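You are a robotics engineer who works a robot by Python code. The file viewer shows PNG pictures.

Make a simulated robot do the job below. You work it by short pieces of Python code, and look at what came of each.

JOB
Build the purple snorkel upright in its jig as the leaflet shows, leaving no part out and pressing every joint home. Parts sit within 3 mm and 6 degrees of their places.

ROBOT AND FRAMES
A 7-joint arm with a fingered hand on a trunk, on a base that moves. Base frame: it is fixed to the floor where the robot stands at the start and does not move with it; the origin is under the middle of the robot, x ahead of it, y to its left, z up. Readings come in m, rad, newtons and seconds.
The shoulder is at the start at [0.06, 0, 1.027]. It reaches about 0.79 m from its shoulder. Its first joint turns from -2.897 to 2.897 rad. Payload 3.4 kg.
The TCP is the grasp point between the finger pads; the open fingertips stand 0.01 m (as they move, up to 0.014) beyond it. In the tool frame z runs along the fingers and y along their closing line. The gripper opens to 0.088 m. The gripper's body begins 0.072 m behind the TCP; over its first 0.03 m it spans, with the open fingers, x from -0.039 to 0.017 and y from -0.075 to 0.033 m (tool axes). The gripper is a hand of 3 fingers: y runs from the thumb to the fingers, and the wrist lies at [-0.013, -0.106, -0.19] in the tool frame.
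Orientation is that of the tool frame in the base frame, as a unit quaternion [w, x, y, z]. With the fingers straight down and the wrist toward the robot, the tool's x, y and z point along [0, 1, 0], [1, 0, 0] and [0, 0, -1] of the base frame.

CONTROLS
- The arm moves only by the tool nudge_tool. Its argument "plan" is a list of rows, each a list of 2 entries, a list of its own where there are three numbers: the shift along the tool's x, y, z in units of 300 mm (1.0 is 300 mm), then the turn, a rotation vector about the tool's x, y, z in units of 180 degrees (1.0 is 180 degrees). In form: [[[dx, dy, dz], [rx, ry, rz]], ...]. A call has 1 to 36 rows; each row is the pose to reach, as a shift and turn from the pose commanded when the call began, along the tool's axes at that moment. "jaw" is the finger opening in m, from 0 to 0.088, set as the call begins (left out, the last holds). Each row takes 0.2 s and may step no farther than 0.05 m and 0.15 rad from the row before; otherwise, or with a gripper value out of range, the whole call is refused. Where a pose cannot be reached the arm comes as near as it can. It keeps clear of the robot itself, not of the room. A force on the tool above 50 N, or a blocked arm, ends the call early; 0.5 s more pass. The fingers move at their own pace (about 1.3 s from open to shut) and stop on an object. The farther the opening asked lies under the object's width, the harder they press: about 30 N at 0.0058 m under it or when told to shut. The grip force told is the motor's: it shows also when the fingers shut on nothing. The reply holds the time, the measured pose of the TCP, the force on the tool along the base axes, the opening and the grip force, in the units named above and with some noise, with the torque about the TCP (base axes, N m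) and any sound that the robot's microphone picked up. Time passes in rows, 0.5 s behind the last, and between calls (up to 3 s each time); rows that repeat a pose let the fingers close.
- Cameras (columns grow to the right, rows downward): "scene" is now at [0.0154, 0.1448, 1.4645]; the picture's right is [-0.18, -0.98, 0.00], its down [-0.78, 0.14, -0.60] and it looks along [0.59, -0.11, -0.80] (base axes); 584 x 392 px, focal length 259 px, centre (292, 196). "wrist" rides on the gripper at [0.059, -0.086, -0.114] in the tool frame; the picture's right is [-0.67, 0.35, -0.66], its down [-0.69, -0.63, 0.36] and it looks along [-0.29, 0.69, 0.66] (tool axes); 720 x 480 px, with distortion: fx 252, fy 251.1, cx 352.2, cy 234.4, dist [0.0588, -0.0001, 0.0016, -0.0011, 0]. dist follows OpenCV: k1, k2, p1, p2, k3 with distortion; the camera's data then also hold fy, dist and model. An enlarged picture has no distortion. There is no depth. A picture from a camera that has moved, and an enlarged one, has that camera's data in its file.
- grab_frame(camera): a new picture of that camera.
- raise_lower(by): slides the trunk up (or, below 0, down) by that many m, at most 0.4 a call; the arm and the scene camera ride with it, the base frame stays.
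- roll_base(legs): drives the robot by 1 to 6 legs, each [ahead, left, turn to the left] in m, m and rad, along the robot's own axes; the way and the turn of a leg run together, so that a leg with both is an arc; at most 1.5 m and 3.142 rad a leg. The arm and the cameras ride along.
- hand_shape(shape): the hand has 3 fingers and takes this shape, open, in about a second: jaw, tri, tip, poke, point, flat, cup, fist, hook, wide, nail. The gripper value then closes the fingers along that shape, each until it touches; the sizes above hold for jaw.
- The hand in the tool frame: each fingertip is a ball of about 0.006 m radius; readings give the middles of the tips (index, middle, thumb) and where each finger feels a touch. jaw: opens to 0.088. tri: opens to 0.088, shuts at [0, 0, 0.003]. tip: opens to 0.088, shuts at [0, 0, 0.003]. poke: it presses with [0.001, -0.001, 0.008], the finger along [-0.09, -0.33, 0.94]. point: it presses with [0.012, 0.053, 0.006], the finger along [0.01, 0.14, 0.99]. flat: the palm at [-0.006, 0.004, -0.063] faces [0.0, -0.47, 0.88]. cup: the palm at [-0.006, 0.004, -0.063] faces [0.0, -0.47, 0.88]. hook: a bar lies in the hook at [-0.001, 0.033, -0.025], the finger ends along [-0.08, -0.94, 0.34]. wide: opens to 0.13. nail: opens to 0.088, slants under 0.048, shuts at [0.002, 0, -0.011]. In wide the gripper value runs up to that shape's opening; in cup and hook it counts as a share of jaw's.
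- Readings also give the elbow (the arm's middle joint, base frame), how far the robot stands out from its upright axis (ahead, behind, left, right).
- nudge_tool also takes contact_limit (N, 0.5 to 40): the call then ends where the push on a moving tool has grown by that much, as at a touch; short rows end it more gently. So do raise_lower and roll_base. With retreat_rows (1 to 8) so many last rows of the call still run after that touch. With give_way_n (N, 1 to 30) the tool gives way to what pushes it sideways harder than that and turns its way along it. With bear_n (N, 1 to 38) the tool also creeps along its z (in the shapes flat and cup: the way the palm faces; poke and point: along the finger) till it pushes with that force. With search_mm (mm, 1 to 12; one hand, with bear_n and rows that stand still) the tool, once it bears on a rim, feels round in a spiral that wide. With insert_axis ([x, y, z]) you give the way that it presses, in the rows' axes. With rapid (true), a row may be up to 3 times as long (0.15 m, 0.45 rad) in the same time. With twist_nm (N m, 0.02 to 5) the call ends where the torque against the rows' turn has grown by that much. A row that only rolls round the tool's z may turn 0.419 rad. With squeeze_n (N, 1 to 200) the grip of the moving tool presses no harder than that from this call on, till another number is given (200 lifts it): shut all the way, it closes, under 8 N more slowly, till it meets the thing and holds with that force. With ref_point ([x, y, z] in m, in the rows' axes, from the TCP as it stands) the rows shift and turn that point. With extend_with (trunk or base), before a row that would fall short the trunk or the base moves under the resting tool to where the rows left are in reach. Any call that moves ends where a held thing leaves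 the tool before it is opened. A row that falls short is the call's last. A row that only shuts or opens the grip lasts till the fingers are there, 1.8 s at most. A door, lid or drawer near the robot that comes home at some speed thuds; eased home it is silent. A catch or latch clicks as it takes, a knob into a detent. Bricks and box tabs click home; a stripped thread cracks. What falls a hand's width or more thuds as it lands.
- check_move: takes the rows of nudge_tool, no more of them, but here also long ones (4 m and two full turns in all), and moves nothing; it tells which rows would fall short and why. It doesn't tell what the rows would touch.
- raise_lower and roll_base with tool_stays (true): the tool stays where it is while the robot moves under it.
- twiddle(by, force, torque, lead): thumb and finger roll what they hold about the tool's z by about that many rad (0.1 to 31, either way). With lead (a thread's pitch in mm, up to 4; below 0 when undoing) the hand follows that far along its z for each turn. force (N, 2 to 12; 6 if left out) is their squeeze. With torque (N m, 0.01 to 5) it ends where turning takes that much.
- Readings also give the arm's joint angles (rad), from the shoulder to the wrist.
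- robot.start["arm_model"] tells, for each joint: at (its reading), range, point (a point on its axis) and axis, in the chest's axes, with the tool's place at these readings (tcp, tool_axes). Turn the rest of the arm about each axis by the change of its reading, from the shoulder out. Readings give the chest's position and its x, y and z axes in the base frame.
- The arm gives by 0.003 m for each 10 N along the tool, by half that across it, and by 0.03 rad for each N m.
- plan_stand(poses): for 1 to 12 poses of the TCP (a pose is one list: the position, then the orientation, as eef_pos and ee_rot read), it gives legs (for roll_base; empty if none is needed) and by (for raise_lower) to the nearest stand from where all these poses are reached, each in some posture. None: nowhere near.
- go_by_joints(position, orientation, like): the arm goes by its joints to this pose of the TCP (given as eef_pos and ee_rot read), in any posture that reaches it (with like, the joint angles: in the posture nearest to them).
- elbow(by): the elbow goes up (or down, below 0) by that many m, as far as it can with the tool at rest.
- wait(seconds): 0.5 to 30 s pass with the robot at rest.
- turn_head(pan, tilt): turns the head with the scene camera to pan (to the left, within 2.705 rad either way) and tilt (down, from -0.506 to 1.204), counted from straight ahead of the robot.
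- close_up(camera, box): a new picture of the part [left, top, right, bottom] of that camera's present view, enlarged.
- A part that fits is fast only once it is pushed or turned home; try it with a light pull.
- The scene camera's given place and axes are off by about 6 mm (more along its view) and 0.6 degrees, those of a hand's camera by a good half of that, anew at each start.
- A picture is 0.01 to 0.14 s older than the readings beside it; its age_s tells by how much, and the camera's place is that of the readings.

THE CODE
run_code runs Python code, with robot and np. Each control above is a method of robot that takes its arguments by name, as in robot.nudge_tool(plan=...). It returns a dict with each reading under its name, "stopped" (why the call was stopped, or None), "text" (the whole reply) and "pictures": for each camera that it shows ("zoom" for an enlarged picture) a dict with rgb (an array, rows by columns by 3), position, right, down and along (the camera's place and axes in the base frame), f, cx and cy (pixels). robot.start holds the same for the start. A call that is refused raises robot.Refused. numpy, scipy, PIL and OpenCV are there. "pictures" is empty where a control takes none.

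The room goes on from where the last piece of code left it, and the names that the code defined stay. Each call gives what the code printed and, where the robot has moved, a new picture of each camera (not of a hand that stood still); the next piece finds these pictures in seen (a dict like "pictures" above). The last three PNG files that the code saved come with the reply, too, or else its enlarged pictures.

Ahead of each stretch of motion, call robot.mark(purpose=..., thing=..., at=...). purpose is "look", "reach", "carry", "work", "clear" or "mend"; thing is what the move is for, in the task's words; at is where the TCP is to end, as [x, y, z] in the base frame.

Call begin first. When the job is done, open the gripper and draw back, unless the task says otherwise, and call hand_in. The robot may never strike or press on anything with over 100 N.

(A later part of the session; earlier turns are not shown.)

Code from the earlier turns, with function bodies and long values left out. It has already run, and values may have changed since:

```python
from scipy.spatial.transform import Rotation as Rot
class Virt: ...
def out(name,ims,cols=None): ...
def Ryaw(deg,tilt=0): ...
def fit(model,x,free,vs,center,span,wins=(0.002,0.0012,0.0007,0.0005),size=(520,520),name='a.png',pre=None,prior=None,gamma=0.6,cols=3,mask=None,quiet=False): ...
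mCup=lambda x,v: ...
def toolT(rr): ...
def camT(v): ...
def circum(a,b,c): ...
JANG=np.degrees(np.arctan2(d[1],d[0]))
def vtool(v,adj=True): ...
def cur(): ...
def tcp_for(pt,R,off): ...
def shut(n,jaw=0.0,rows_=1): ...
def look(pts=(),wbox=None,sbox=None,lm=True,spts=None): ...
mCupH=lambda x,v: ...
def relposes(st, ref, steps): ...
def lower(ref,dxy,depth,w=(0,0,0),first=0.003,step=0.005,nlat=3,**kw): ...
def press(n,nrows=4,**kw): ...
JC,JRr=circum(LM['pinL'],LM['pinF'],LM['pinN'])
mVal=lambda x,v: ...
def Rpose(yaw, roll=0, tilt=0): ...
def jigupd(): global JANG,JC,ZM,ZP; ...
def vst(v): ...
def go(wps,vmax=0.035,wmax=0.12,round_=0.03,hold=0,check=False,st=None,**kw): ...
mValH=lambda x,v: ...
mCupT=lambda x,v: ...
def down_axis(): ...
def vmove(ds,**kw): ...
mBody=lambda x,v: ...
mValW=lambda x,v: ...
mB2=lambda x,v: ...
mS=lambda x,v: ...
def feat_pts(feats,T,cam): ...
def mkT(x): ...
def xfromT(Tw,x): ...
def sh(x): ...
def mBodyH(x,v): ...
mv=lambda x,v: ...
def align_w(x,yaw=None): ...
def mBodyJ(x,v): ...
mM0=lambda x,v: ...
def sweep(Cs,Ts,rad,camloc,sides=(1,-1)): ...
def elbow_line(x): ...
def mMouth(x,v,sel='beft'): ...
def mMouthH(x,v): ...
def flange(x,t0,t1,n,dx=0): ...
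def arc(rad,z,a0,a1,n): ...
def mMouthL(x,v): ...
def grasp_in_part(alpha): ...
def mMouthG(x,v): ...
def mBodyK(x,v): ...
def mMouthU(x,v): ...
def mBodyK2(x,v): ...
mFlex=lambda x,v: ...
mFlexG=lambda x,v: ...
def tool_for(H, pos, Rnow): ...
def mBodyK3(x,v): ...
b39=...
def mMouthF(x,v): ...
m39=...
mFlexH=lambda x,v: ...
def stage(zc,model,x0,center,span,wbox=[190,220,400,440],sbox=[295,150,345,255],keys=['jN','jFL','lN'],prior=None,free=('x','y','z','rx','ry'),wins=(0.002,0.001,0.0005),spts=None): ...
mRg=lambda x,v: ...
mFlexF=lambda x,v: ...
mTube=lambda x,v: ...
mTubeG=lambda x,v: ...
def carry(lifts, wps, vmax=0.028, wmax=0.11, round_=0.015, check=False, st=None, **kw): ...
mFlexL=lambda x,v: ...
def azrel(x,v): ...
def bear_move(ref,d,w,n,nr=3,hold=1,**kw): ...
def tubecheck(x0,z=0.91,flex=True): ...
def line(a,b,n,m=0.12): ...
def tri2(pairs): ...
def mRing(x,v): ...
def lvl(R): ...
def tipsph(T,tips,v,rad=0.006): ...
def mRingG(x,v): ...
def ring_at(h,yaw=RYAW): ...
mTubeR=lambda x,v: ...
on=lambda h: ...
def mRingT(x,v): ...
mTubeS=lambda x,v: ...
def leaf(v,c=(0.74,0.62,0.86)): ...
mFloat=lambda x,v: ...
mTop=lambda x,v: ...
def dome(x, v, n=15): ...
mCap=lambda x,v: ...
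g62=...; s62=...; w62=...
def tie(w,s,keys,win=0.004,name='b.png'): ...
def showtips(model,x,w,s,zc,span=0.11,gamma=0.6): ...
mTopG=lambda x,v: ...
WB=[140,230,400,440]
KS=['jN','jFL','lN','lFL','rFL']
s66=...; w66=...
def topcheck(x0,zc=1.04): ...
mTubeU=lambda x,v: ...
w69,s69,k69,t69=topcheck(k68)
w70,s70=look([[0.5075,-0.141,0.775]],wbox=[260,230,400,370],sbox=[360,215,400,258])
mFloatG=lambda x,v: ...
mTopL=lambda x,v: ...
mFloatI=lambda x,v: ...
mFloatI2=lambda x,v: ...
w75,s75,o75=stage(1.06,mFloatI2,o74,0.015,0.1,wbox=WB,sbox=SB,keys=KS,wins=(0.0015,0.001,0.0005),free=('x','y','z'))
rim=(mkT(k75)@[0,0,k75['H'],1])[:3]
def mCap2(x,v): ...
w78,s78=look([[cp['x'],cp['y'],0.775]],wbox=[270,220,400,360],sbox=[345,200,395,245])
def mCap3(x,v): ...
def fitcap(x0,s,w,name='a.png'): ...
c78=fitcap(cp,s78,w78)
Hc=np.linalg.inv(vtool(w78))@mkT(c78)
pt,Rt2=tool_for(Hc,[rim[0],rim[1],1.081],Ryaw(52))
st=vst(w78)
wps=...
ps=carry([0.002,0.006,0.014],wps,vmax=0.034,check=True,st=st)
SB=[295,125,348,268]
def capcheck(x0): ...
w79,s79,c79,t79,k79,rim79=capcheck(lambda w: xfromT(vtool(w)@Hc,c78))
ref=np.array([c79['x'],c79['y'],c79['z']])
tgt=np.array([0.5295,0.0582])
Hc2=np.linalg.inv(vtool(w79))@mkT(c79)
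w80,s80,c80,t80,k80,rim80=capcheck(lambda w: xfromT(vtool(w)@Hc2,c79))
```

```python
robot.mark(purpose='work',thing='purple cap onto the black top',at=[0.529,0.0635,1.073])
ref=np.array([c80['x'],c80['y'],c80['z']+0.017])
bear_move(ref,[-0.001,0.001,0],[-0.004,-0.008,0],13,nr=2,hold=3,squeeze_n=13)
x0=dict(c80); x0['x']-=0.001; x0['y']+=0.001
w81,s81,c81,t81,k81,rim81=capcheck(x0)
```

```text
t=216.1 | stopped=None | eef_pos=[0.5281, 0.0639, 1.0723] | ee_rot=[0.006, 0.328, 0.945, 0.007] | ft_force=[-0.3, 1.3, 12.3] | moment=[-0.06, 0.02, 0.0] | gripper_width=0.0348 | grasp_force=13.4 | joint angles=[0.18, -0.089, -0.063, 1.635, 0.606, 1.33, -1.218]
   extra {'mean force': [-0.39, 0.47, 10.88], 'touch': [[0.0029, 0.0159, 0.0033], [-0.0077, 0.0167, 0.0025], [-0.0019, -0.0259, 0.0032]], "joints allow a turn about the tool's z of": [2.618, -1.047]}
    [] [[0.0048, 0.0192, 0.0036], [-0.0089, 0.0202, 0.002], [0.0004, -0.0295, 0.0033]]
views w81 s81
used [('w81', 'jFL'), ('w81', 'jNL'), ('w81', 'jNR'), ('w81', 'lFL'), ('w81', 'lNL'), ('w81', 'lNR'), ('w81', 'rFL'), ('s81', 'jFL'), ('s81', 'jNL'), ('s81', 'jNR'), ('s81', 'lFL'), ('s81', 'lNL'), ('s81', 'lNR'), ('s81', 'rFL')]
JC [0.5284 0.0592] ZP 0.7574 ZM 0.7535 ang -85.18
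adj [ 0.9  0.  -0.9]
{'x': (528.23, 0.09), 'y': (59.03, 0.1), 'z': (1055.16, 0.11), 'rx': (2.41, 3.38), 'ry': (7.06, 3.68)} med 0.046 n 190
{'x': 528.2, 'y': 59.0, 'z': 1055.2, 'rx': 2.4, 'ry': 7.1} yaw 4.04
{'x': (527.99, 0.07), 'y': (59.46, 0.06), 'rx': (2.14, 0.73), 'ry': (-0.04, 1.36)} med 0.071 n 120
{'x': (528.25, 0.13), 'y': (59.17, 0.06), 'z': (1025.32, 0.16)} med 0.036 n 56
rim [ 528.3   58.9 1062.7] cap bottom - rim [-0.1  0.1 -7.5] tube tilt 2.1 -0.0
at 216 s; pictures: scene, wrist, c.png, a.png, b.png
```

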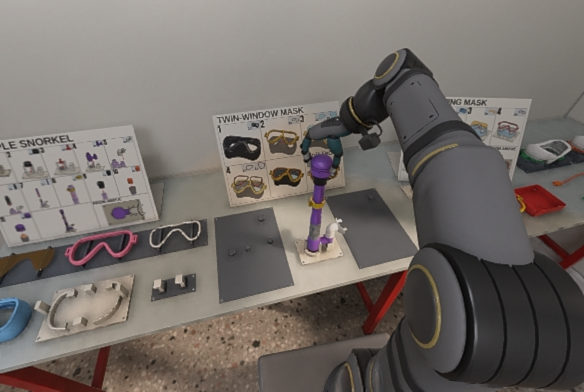

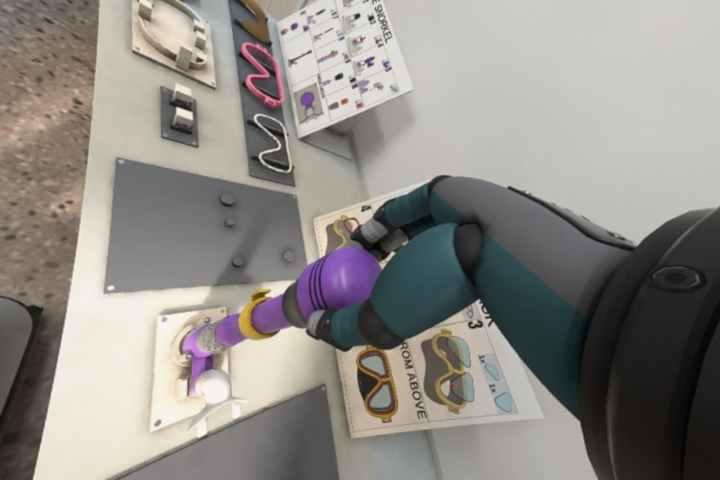

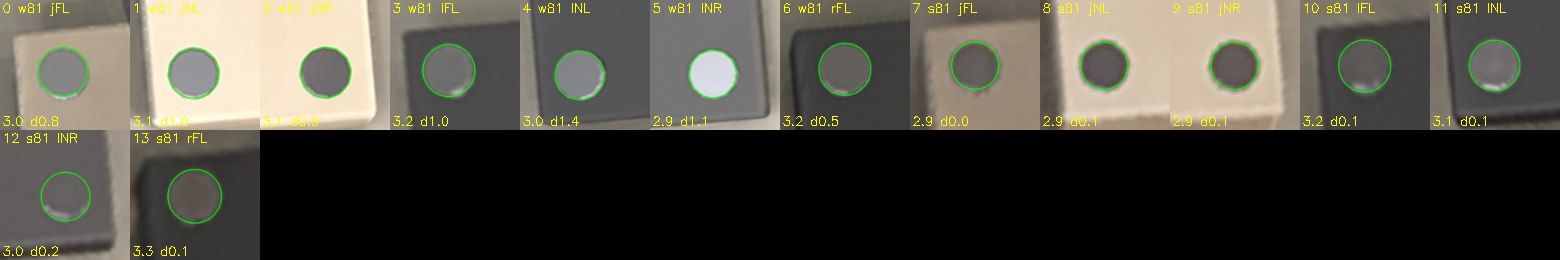

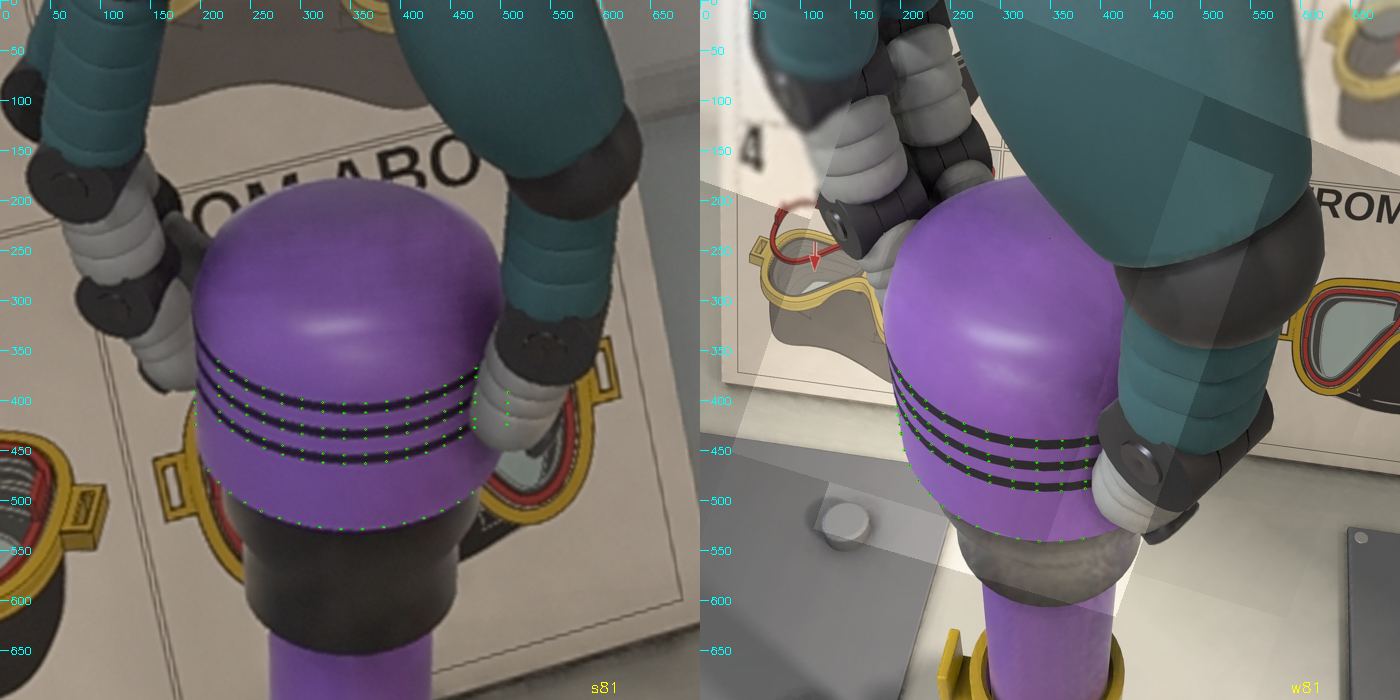

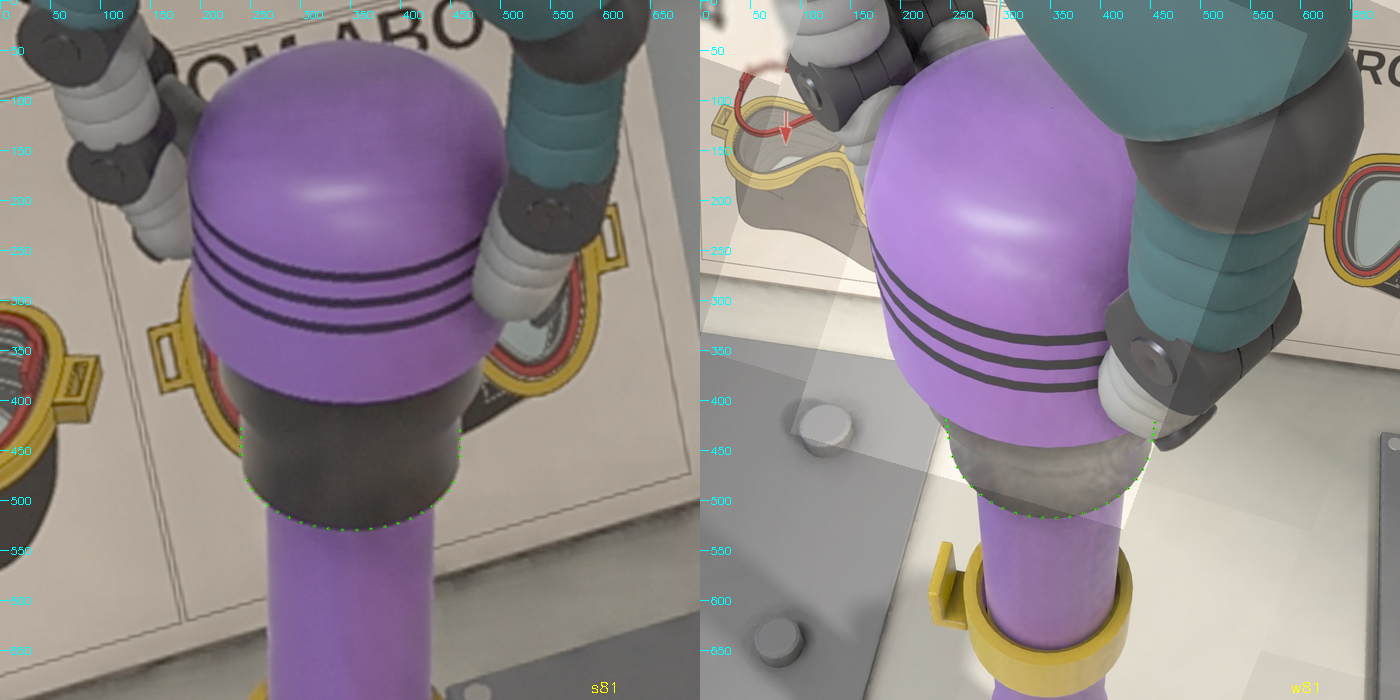

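```python
robot.mark(purpose='clear',thing='purple cap',at=[0.529,0.063,1.118])
press(1.5,nrows=4,insert_axis=down_axis(),squeeze_n=10)
vmove([0.0,0.0005,0.003,0.010,0.022,0.034,0.042],jaw=0.07)
w82,s82,c82,t82,k82,rim82=capcheck(c81)
```

```text
t=217.2 | stopped=None | eef_pos=[0.5283, 0.0627, 1.0756] | ee_rot=[0.005, 0.326, 0.945, 0.005] | ft_force=[0.3, 0.0, 1.8] | moment=[-0.01, 0.04, -0.04] | gripper_width=0.0352 | grasp_force=10.0 | joint angles=[0.18, -0.086, -0.065, 1.625, 0.604, 1.339, -1.215]
   extra {'mean force': [-0.36, 0.31, 6.48], 'touch': [[0.0028, 0.0154, 0.0027], [-0.0078, 0.0169, 0.0029], [-0.0019, -0.0266, 0.0025]], "joints allow a turn about the tool's z of": [2.618, -1.047]}
   moved mm [ 1.9 -0.4  1.2]
    ['mean force: [-0.36, 0.31, 6.48]', 'touch: [[0.0028, 0.0154, 0.0027], [-0.0078, 0.0169, 0.0029], [-0.0019, -0.0266, 0.0025]]', "joints allow a turn about the tool's z of: [2.618, -1.047]"]
t=220.1 | stopped=None | eef_pos=[0.5288, 0.064, 1.1157] | ee_rot=[0.005, 0.326, 0.945, 0.005] | ft_force=[0.1, -0.2, 0.0] | moment=[-0.01, 0.0, -0.03] | gripper_width=0.0689 | grasp_force=0.0 | joint angles=[0.18, -0.054, -0.066, 1.456, 0.592, 1.454, -1.138]
   extra {"joints allow a turn about the tool's z of": [2.443, -0.873]}
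   moved mm [-1.2  0.8 41.3] tips [[0.005, 0.0414, 0.0032], [-0.0101, 0.04, 0.0028], [0.0002, -0.0418, 0.0024]]
views w82 s82
used [('w82', 'jFL'), ('w82', 'jNL'), ('w82', 'jNR'), ('w82', 'lFL'), ('w82', 'lNL'), ('w82', 'lNR'), ('w82', 'rFL'), ('s82', 'jFL'), ('s82', 'jNL'), ('s82', 'jNR'), ('s82', 'lFL'), ('s82', 'lNL'), ('s82', 'lNR'), ('s82', 'rFL')]
JC [0.5284 0.0592] ZP 0.7574 ZM 0.7535 ang -85.18
adj [-0.  -0.8 -0.4]
{'x': (528.97, 0.08), 'y': (58.25, 0.15), 'z': (1055.69, 0.11), 'rx': (7.57, 4.87), 'ry': (10.04, 3.78)} med 0.047 n 190
{'x': 529.0, 'y': 58.2, 'z': 1055.7, 'rx': 7.6, 'ry': 10.0} yaw 4.04
{'x': (528.37, 0.06), 'y': (59.03, 0.07), 'rx': (4.17, 0.79), 'ry': (2.39, 1.5)} med 0.07 n 121
{'x': (528.88, 0.11), 'y': (58.33, 0.07), 'z': (1025.78, 0.15)} med 0.062 n 52
rim [ 529.    58.  1063.1] cap bottom - rim [-0.   0.2 -7.4] tube tilt 4.2 2.4
at 220 s; pictures: scene, wrist, c.png, a.png, b.png
```

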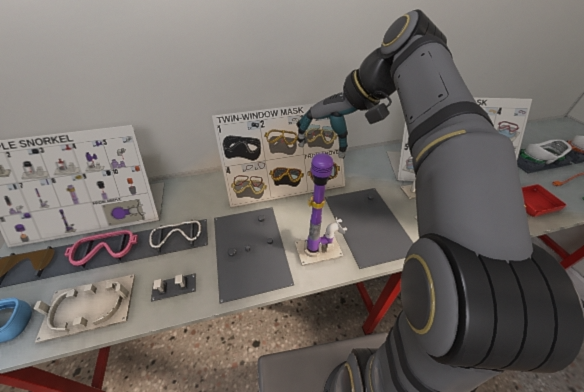

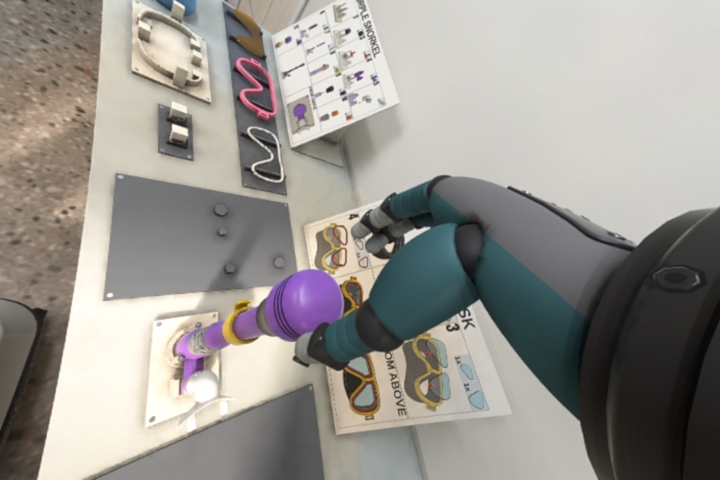

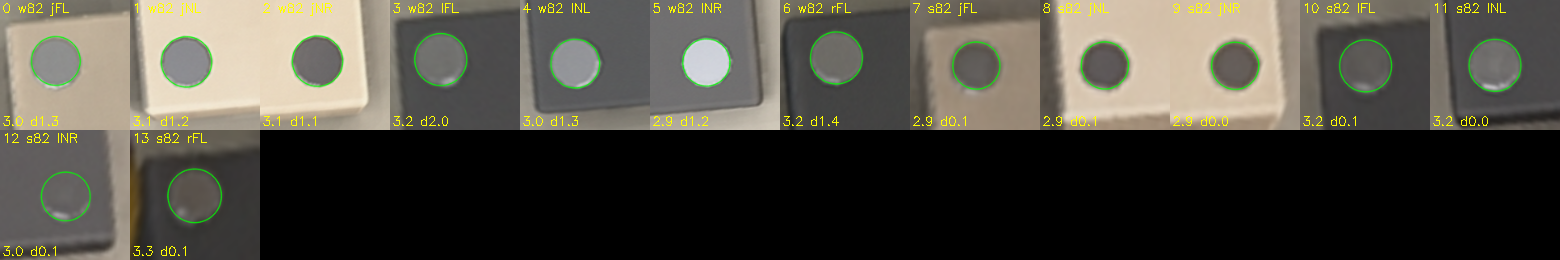

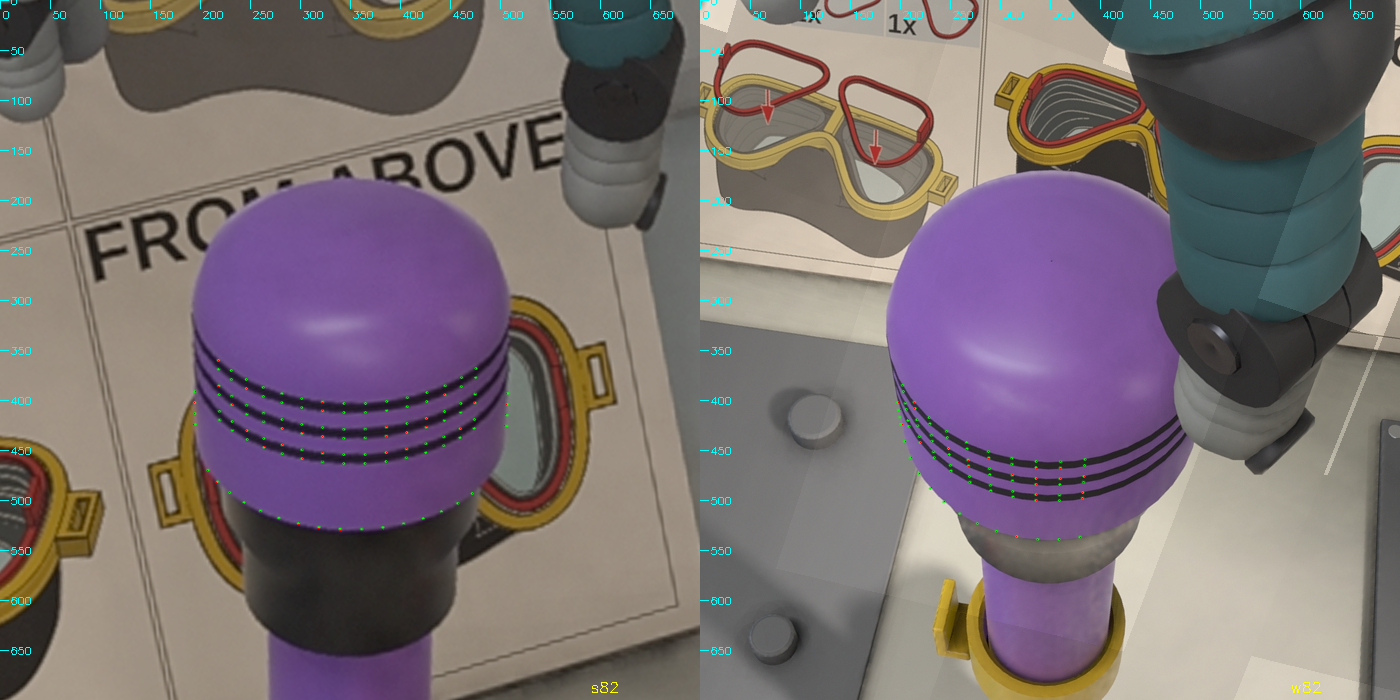

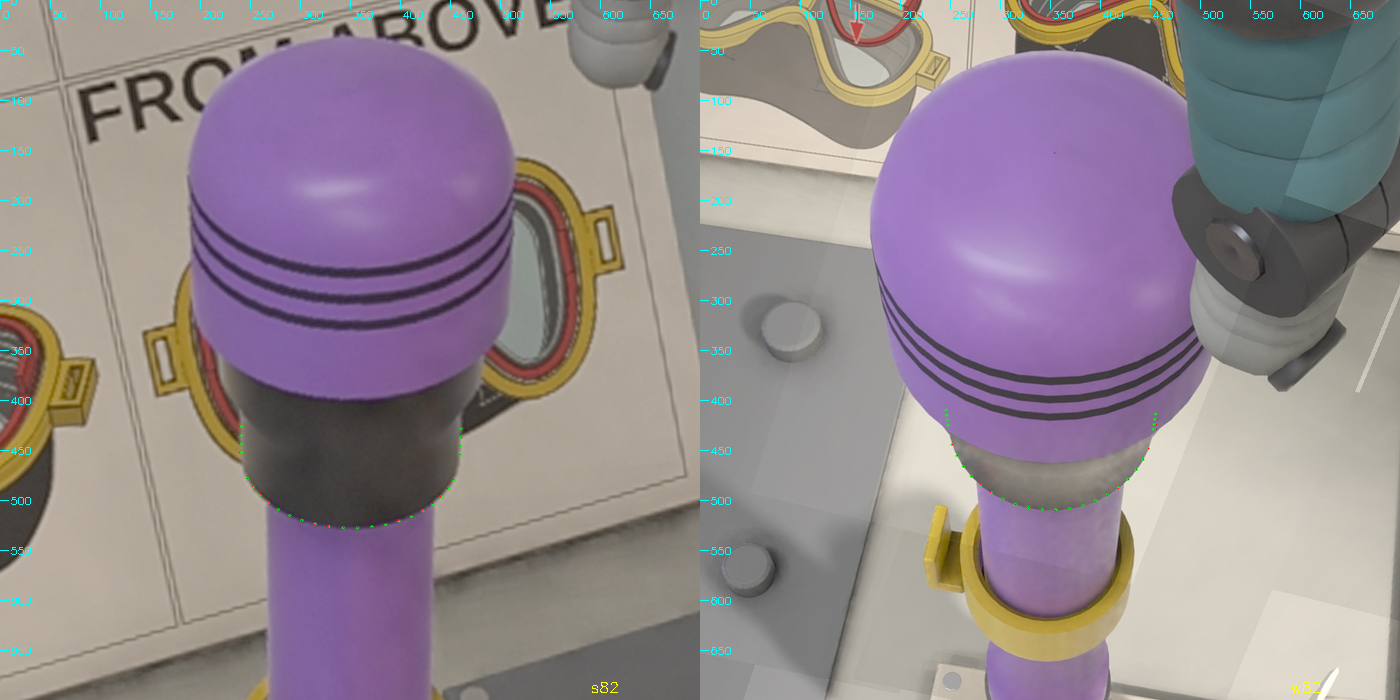

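```python
def mRingF(x,v):
    d1,d2,hw,ht=x['d1'],x['d2'],x['hw'],x['ht']
    if v.cam=='scene':
        f=[('circ',x['R'],x['H']-0.0008,-70,70),('circ',x['R'],0.0003,-50,70),('limb',x['R'],0.002,0.014,5,(1,))]
        f+=[line([d1,-hw,ht],[d1,hw,ht],8),line([d2,-hw,0],[d2,-hw,ht],8),line([d2,-hw,0],[d2,hw,0],8),line([d2,hw,0],[0.017,hw,0],4),line([d2,hw,0],[d2,hw,ht],6)]
    else:
        f=[('circ',x['R'],x['H'],-110,110),('circ',x['R'],0.0003,-60,60)]
        f+=[line([d2,-hw,ht-0.0004],[d2,hw,ht-0.0004],8),line([d2,hw,0],[d2,hw,ht],8),line([d2,hw,0],[0.017,hw,0],4),line([d1,-hw,ht],[d2,-hw,ht],3,0.25),line([d1,-hw,0.008],[d1,-hw,ht],4)]
    return f
for (s_,w_) in ((s62,w62),(s66,w66),(s75,w75),(s82,w82)):
    x0=dict(g62); x0.update(rx=0.003,ry=0.005)
    if s_ is not s62: x0.update(x=0.5289,y=0.0589)
    g_=fit(mRingF,x0,['x','y','z','yaw'],[s_,w_],0.008,0.065,size=(650,650),wins=(0.001,0.0006,0.0004),gamma=0.8,name='a.png',quiet=True); sh(g_)
g82=g_
print('target',JANG+180)
sh(m39); sh(b39)
```

```text
{'x': 529.9, 'y': 59.4, 'z': 953.7, 'rx': 3.0, 'ry': 5.0} yaw 93.42
{'x': 529.8, 'y': 59.5, 'z': 953.8, 'rx': 3.0, 'ry': 5.0} yaw 93.35
{'x': 529.4, 'y': 59.1, 'z': 953.8, 'rx': 3.0, 'ry': 5.0} yaw 93.29
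{'x': 528.9, 'y': 59.0, 'z': 954.1, 'rx': 3.0, 'ry': 5.0} yaw 94.14
target 94.82100871306751
{'x': 532.0, 'y': 13.1, 'z': 814.1, 'rx': 13.4, 'ry': 31.7} yaw -82.3
{'x': 528.7, 'y': 58.9, 'z': 769.4, 'rx': -2.2, 'ry': 0.6} yaw -85.84
at 220 s; pictures: a.png
```

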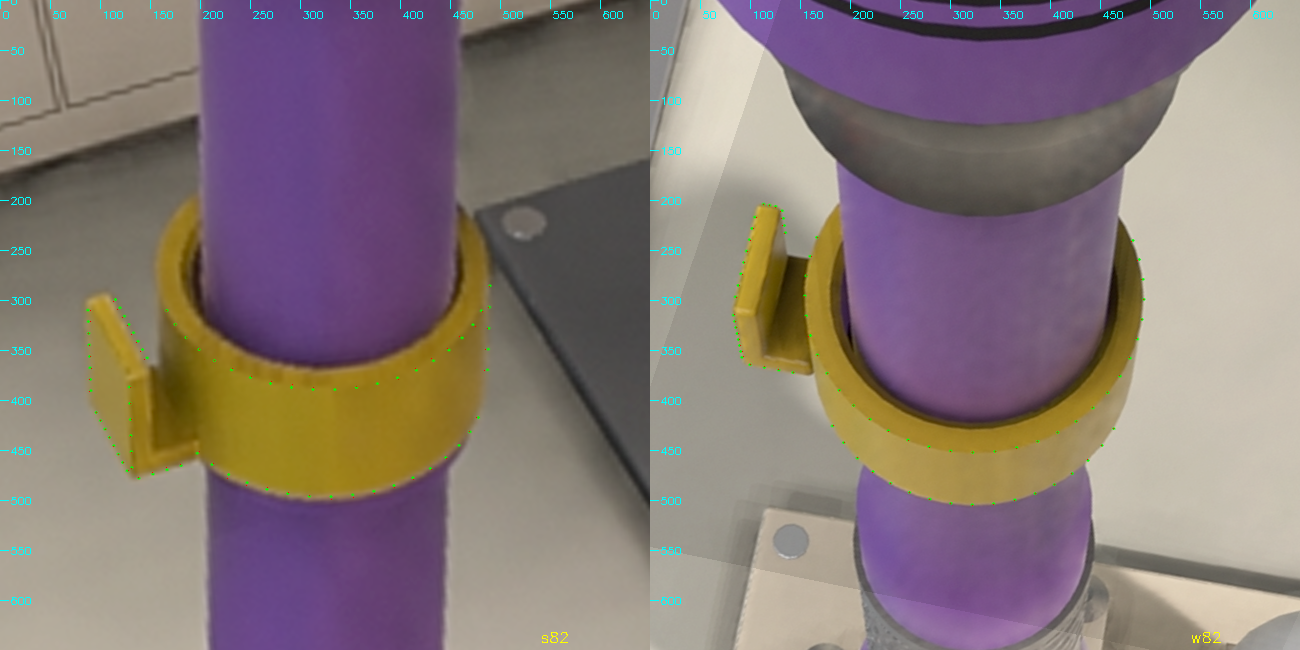

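```python
m82=fit(mMouthF,m39,['x','y','z','rx','ry','yaw'],[s82,w82,w70],0.025,0.1,size=(520,520),wins=(0.0015,0.001,0.0005),gamma=1.0,name='a.png'); sh(m82)
m82b=fit(mMouthF,m39,['x','y','z','rx','ry','yaw'],[s82,w82,w81],0.025,0.1,size=(520,520),wins=(0.0015,0.001,0.0005),gamma=1.0,name=None); sh(m82b)
mBodyE=lambda x,v:[('circ',0.015,0.0548,-70,70),('circ',0.018,0.0108,-30,20),('limb',0.018,0.043,0.046,2,(-1,)),('at',0.04605,0,0),('limb',0.01246,0.03,0.043,8,(1,)),('circ',0.01246,0.0447,-70,70)]
b82=fit(mBodyE,b39,['x','y','z','yaw'],[s82,w82,w70],0.035,0.13,size=(520,520),wins=(0.0015,0.001,0.0005),gamma=0.9,name='b.png'); sh(b82)
a=np.radians(JANG); nom=np.array([JC[0]+0.04605*np.cos(a),JC[1]+0.04605*np.sin(a)]); print('nominal mouthpiece xy',nom,'jig angle',JANG)
Tn=mkT(dict(x=nom[0],y=nom[1],z=b82['z']+0.0447,yaw=a))
for m in (m82,m82b):
    D=np.linalg.inv(Tn)@mkT(m); print('angle off',np.degrees(Rot.from_matrix(D[:3,:3]).magnitude()),'base off',np.round(D[:3,3]*1000,1),'middle off',np.round(((D@[0.012,0,0.024,1])[:3]-[0.012,0,0.024])*1000,1),'tab end off',np.round(((D@[m['Lt'],0,m['zt'],1])[:3]-[m['Lt'],0,m['zt']])*1000,1))
```

```text
{'x': (532.31, 0.06), 'y': (13.15, 0.05), 'z': (814.11, 0.06), 'rx': (8.85, 2.35), 'ry': (29.5, 2.52), 'yaw': (-1424.67, 1.85)} med 0.071 n 268
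{'x': 532.3, 'y': 13.2, 'z': 814.1, 'rx': 8.9, 'ry': 29.5} yaw -81.63
{'x': (532.23, 0.07), 'y': (13.12, 0.06), 'z': (814.23, 0.13), 'rx': (7.02, 3.14), 'ry': (30.92, 3.2), 'yaw': (-1427.88, 2.12)} med 0.09 n 272
{'x': 532.2, 'y': 13.1, 'z': 814.2, 'rx': 7.0, 'ry': 30.9} yaw -81.81
{'x': (528.32, 0.05), 'y': (58.85, 0.04), 'z': (769.21, 0.07), 'yaw': (-1481.06, 1.57)} med 0.094 n 166
{'x': 528.3, 'y': 58.8, 'z': 769.2, 'rx': -2.2, 'ry': 0.6} yaw -84.86
nominal mouthpiece xy [0.5323 0.0133] jig angle -85.17899128693249
angle off 3.965437696729319 base off [ 0.2 -0.   0.2] middle off [0.4 1.4 0. ] tab end off [ 0.4  3.4 -0.4]
angle off 3.8261599631737364 base off [ 0.2 -0.1  0.3] middle off [0.4 1.3 0.2] tab end off [ 0.4  3.2 -0.2]
at 220 s; pictures: a.png, b.png
```

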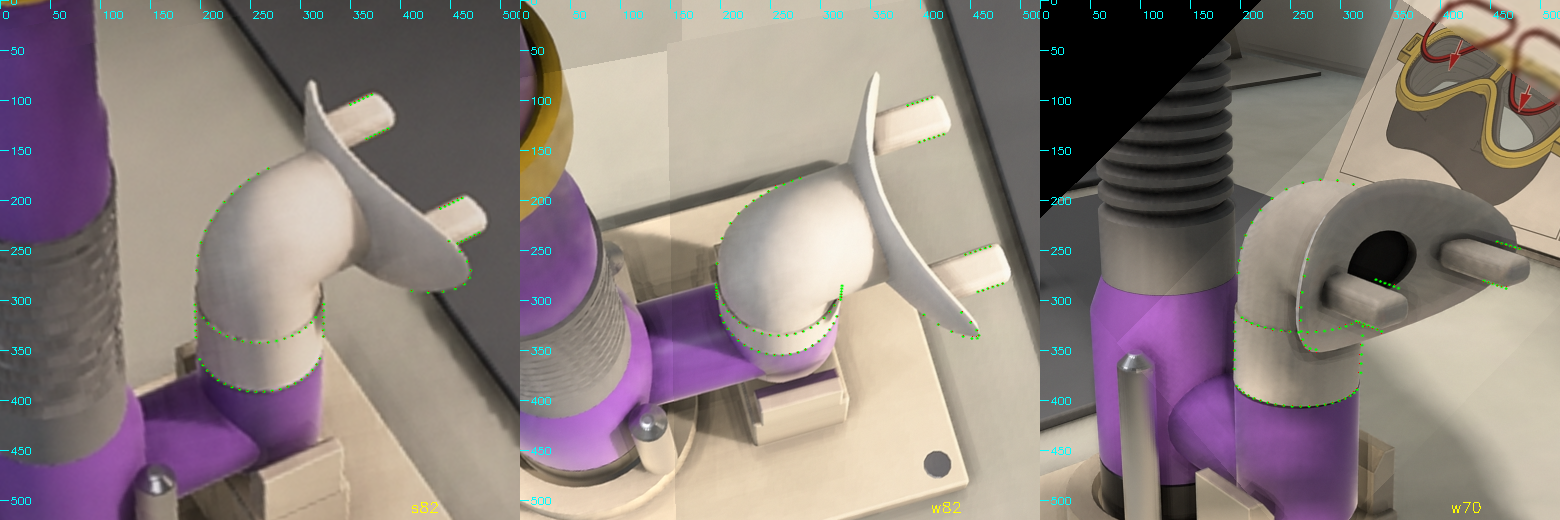

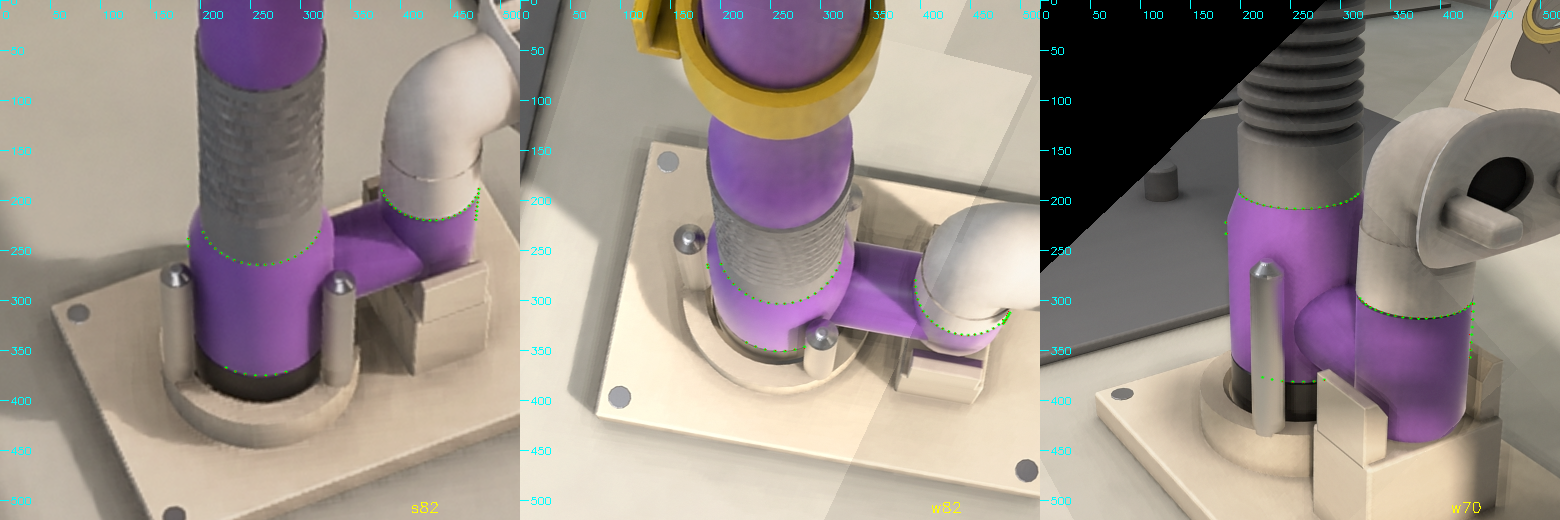

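```python
st=cur()
end=np.array([0.45,-0.09,1.15])
wps=[(st[0]+[-0.008,-0.012,0.022],st[1]),(end,Ryaw(45))]
go(wps,vmax=0.035,round_=0.015,check=True)
robot.mark(purpose='clear',thing='purple snorkel',at=end.tolist())
go(wps,vmax=0.035,round_=0.015,jaw=0.085)
w83,s83=look([[JC[0],JC[1],0.95]],sbox=[290,135,360,270])
pts=[[JC[0],JC[1],z] for z in np.arange(0.76,1.11,0.02)]+[[0.535,0.0,0.83],[0.535,0.0,0.78]]
w83.at(np.array(pts))
out('a.png',[Virt(s83,[JC[0],JC[1]-0.01,0.945],0.17,(520,1000)).show(gamma=0.8),Virt(w83,[JC[0],JC[1]-0.01,0.96],0.14,(520,1000)).show(gamma=0.8)])
```

```text
8 every row is in reach
fingertips at the last pose, as now bent (base frame): [[0.475, -0.059, 1.147], [0.485, -0.07, 1.147], [0.419, -0.121, 1.147]]
t=222.3 | stopped=None | eef_pos=[0.4487, -0.0918, 1.1498] | ee_rot=[0.001, 0.385, 0.923, 0.0] | ft_force=[0.5, -0.4, -0.4] | moment=[0.0, 0.01, 0.0] | gripper_width=0.0785 | grasp_force=0.0 | joint angles=[0.419, -0.023, -0.361, 1.306, 0.656, 1.792, -1.391]
   extra {"joints allow a turn about the tool's z of": [2.793, -0.349]}
   now [ 0.4496 -0.0901  1.1482] err mm [-0.4 -0.1 -1.8] mrad [-2.7 -1.6 -3. ]
views w83 s83
at 240 s; pictures: scene, wrist, a.png
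```

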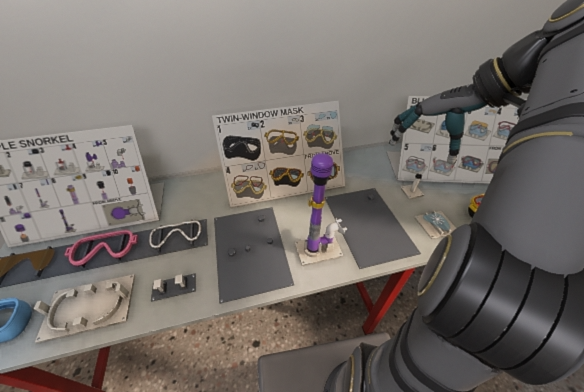

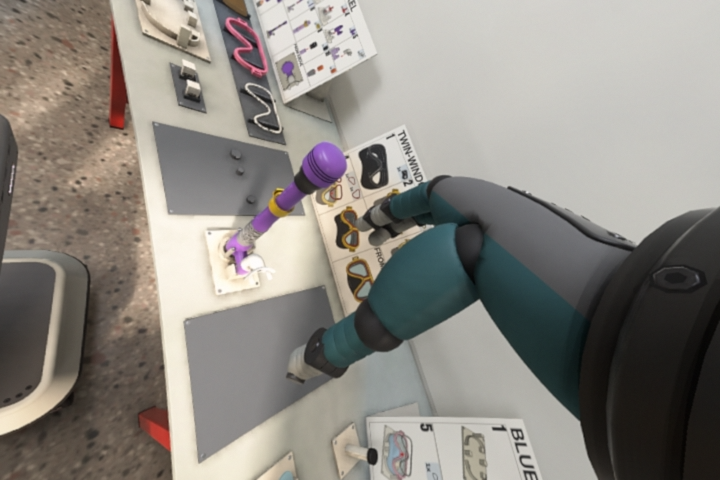

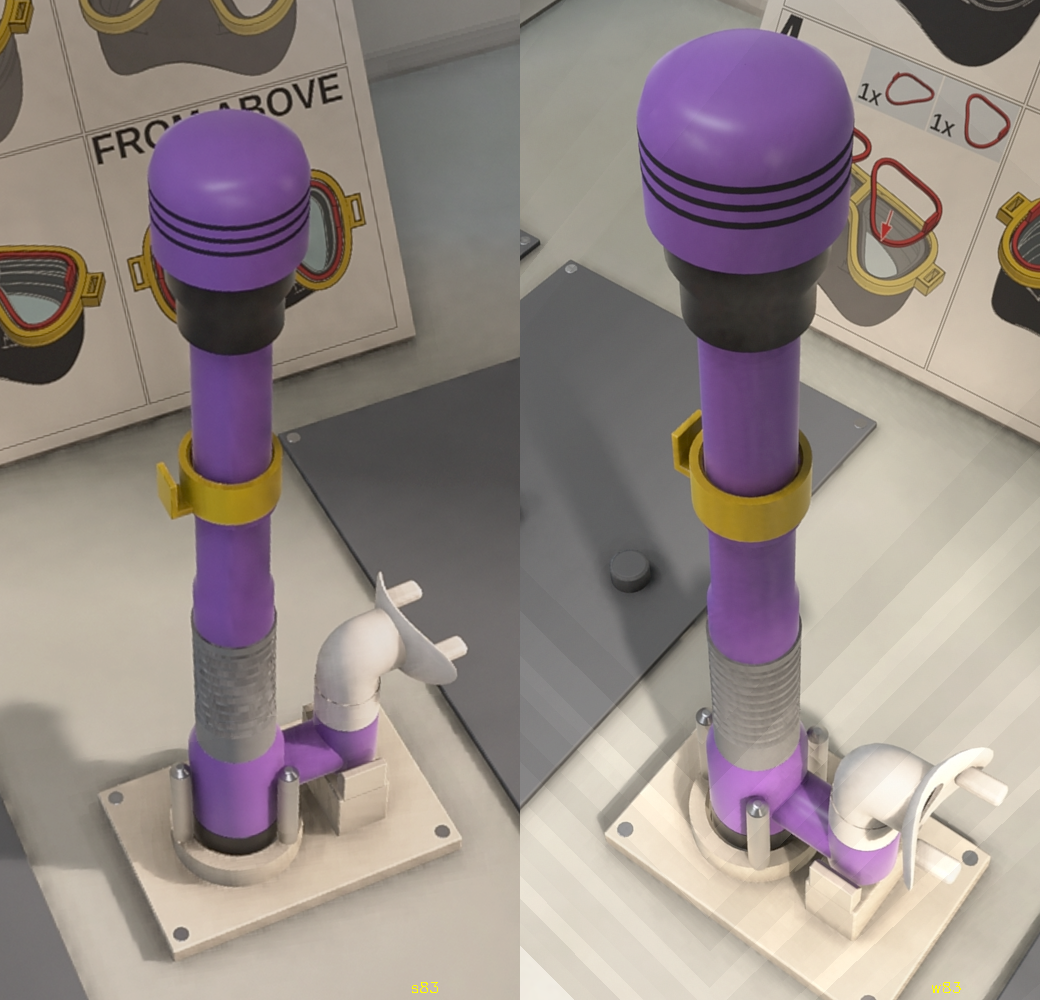

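```python
w84,s84=look([[JC[0],JC[1],z] for z in (0.78,0.82,0.87,0.92,0.96,1.0,1.04,1.07,1.1)],sbox=[290,135,360,270])
tie(w84,s84,KS+['rNL'],win=0.003,name='c.png')
c84=fitcap(c82,s84,w84,name='a.png')
t84=fit(mTubeU,t82,['x','y','rx','ry'],[s84,w84],0.09,0.2,size=(700,700),wins=(0.002,0.001,0.0005),gamma=0.8,name=None)
mRS=lambda x,v: mRingF(x,v) if v.cam=='scene' else [('circ',x['R'],x['H'],-90,90),('circ',x['R'],0.0003,-60,60)]
g84=fit(mRS,g82,['x','y','z','yaw'],[s84,w84],0.008,0.065,size=(650,650),wins=(0.001,0.0006,0.0004),gamma=0.8,name='b.png',quiet=True); sh(g84)
print('cap off axis mm',np.round((np.array([c84['x'],c84['y']])-JC[:2])*1000,1))
```

```text
views w84 s84
used [('w84', 'jNL'), ('w84', 'jNR'), ('w84', 'lFL'), ('w84', 'lNL'), ('w84', 'lNR'), ('w84', 'rFL'), ('w84', 'rNL'), ('s84', 'jFL'), ('s84', 'jNL'), ('s84', 'jNR'), ('s84', 'lFL'), ('s84', 'lNL'), ('s84', 'lNR'), ('s84', 'rFL')]
JC [0.5284 0.0592] ZP 0.7574 ZM 0.7535 ang -85.18
adj [ 0.5 -0.8  0.3]
{'x': (528.93, 0.14), 'y': (58.41, 0.12), 'z': (1055.65, 0.11), 'rx': (12.85, 3.16), 'ry': (10.73, 4.36)} med 0.046 n 191
{'x': 528.9, 'y': 58.4, 'z': 1055.6, 'rx': 12.8, 'ry': 10.7} yaw 4.04
{'x': (528.41, 0.06), 'y': (59.01, 0.06), 'rx': (3.46, 0.68), 'ry': (0.48, 0.88)} med 0.057 n 120
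{'x': 528.8, 'y': 59.0, 'z': 953.8, 'rx': 3.0, 'ry': 5.0} yaw 93.51
cap off axis mm [ 0.5 -0.8]
at 268 s; pictures: c.png, a.png, b.png
```

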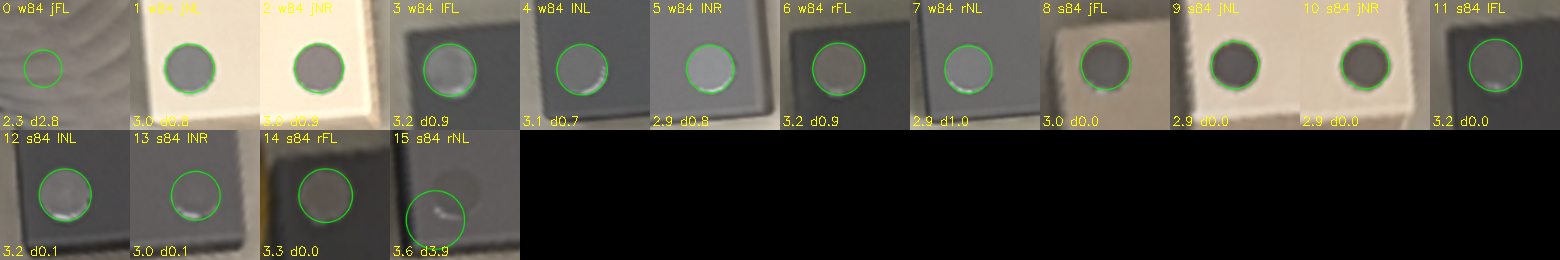

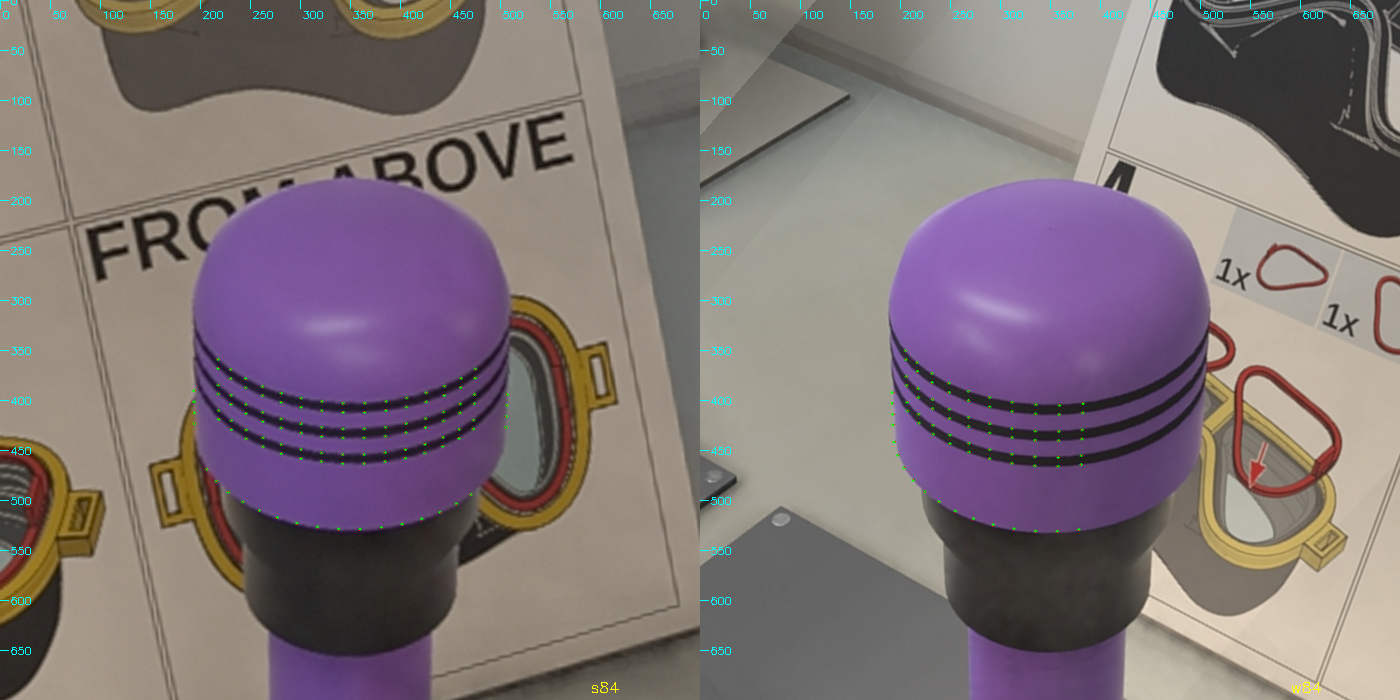

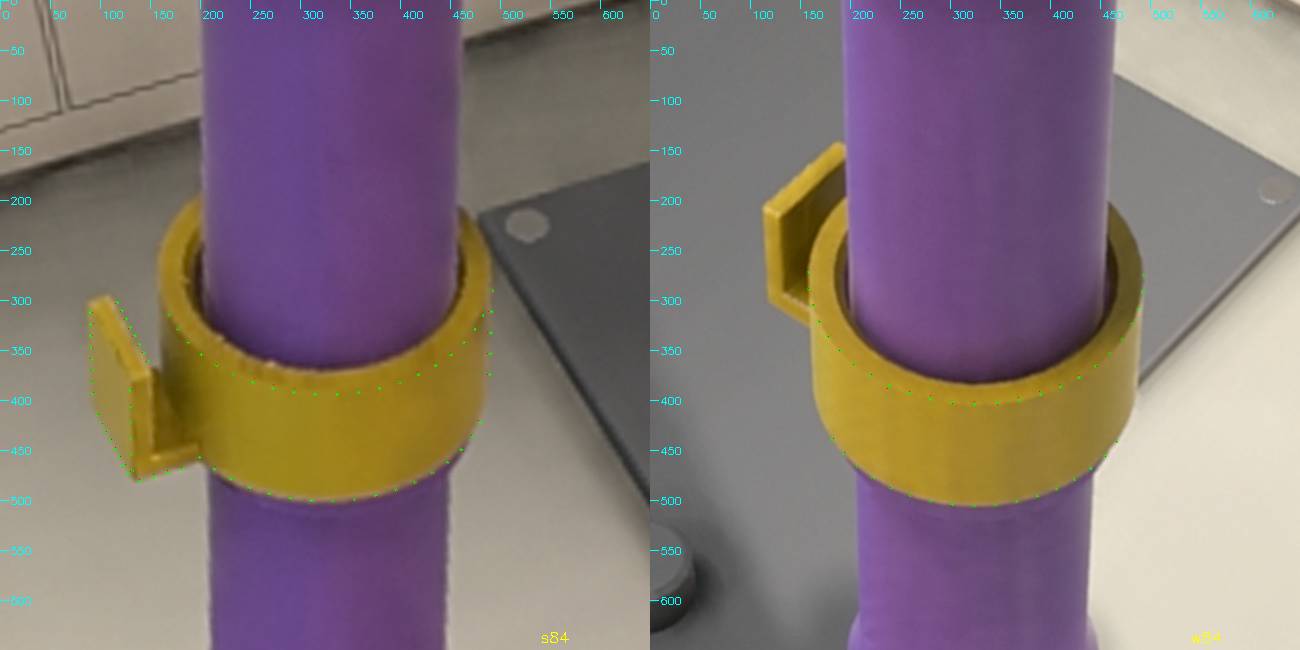

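Request:
hand_in()

```text
Handed in.
```

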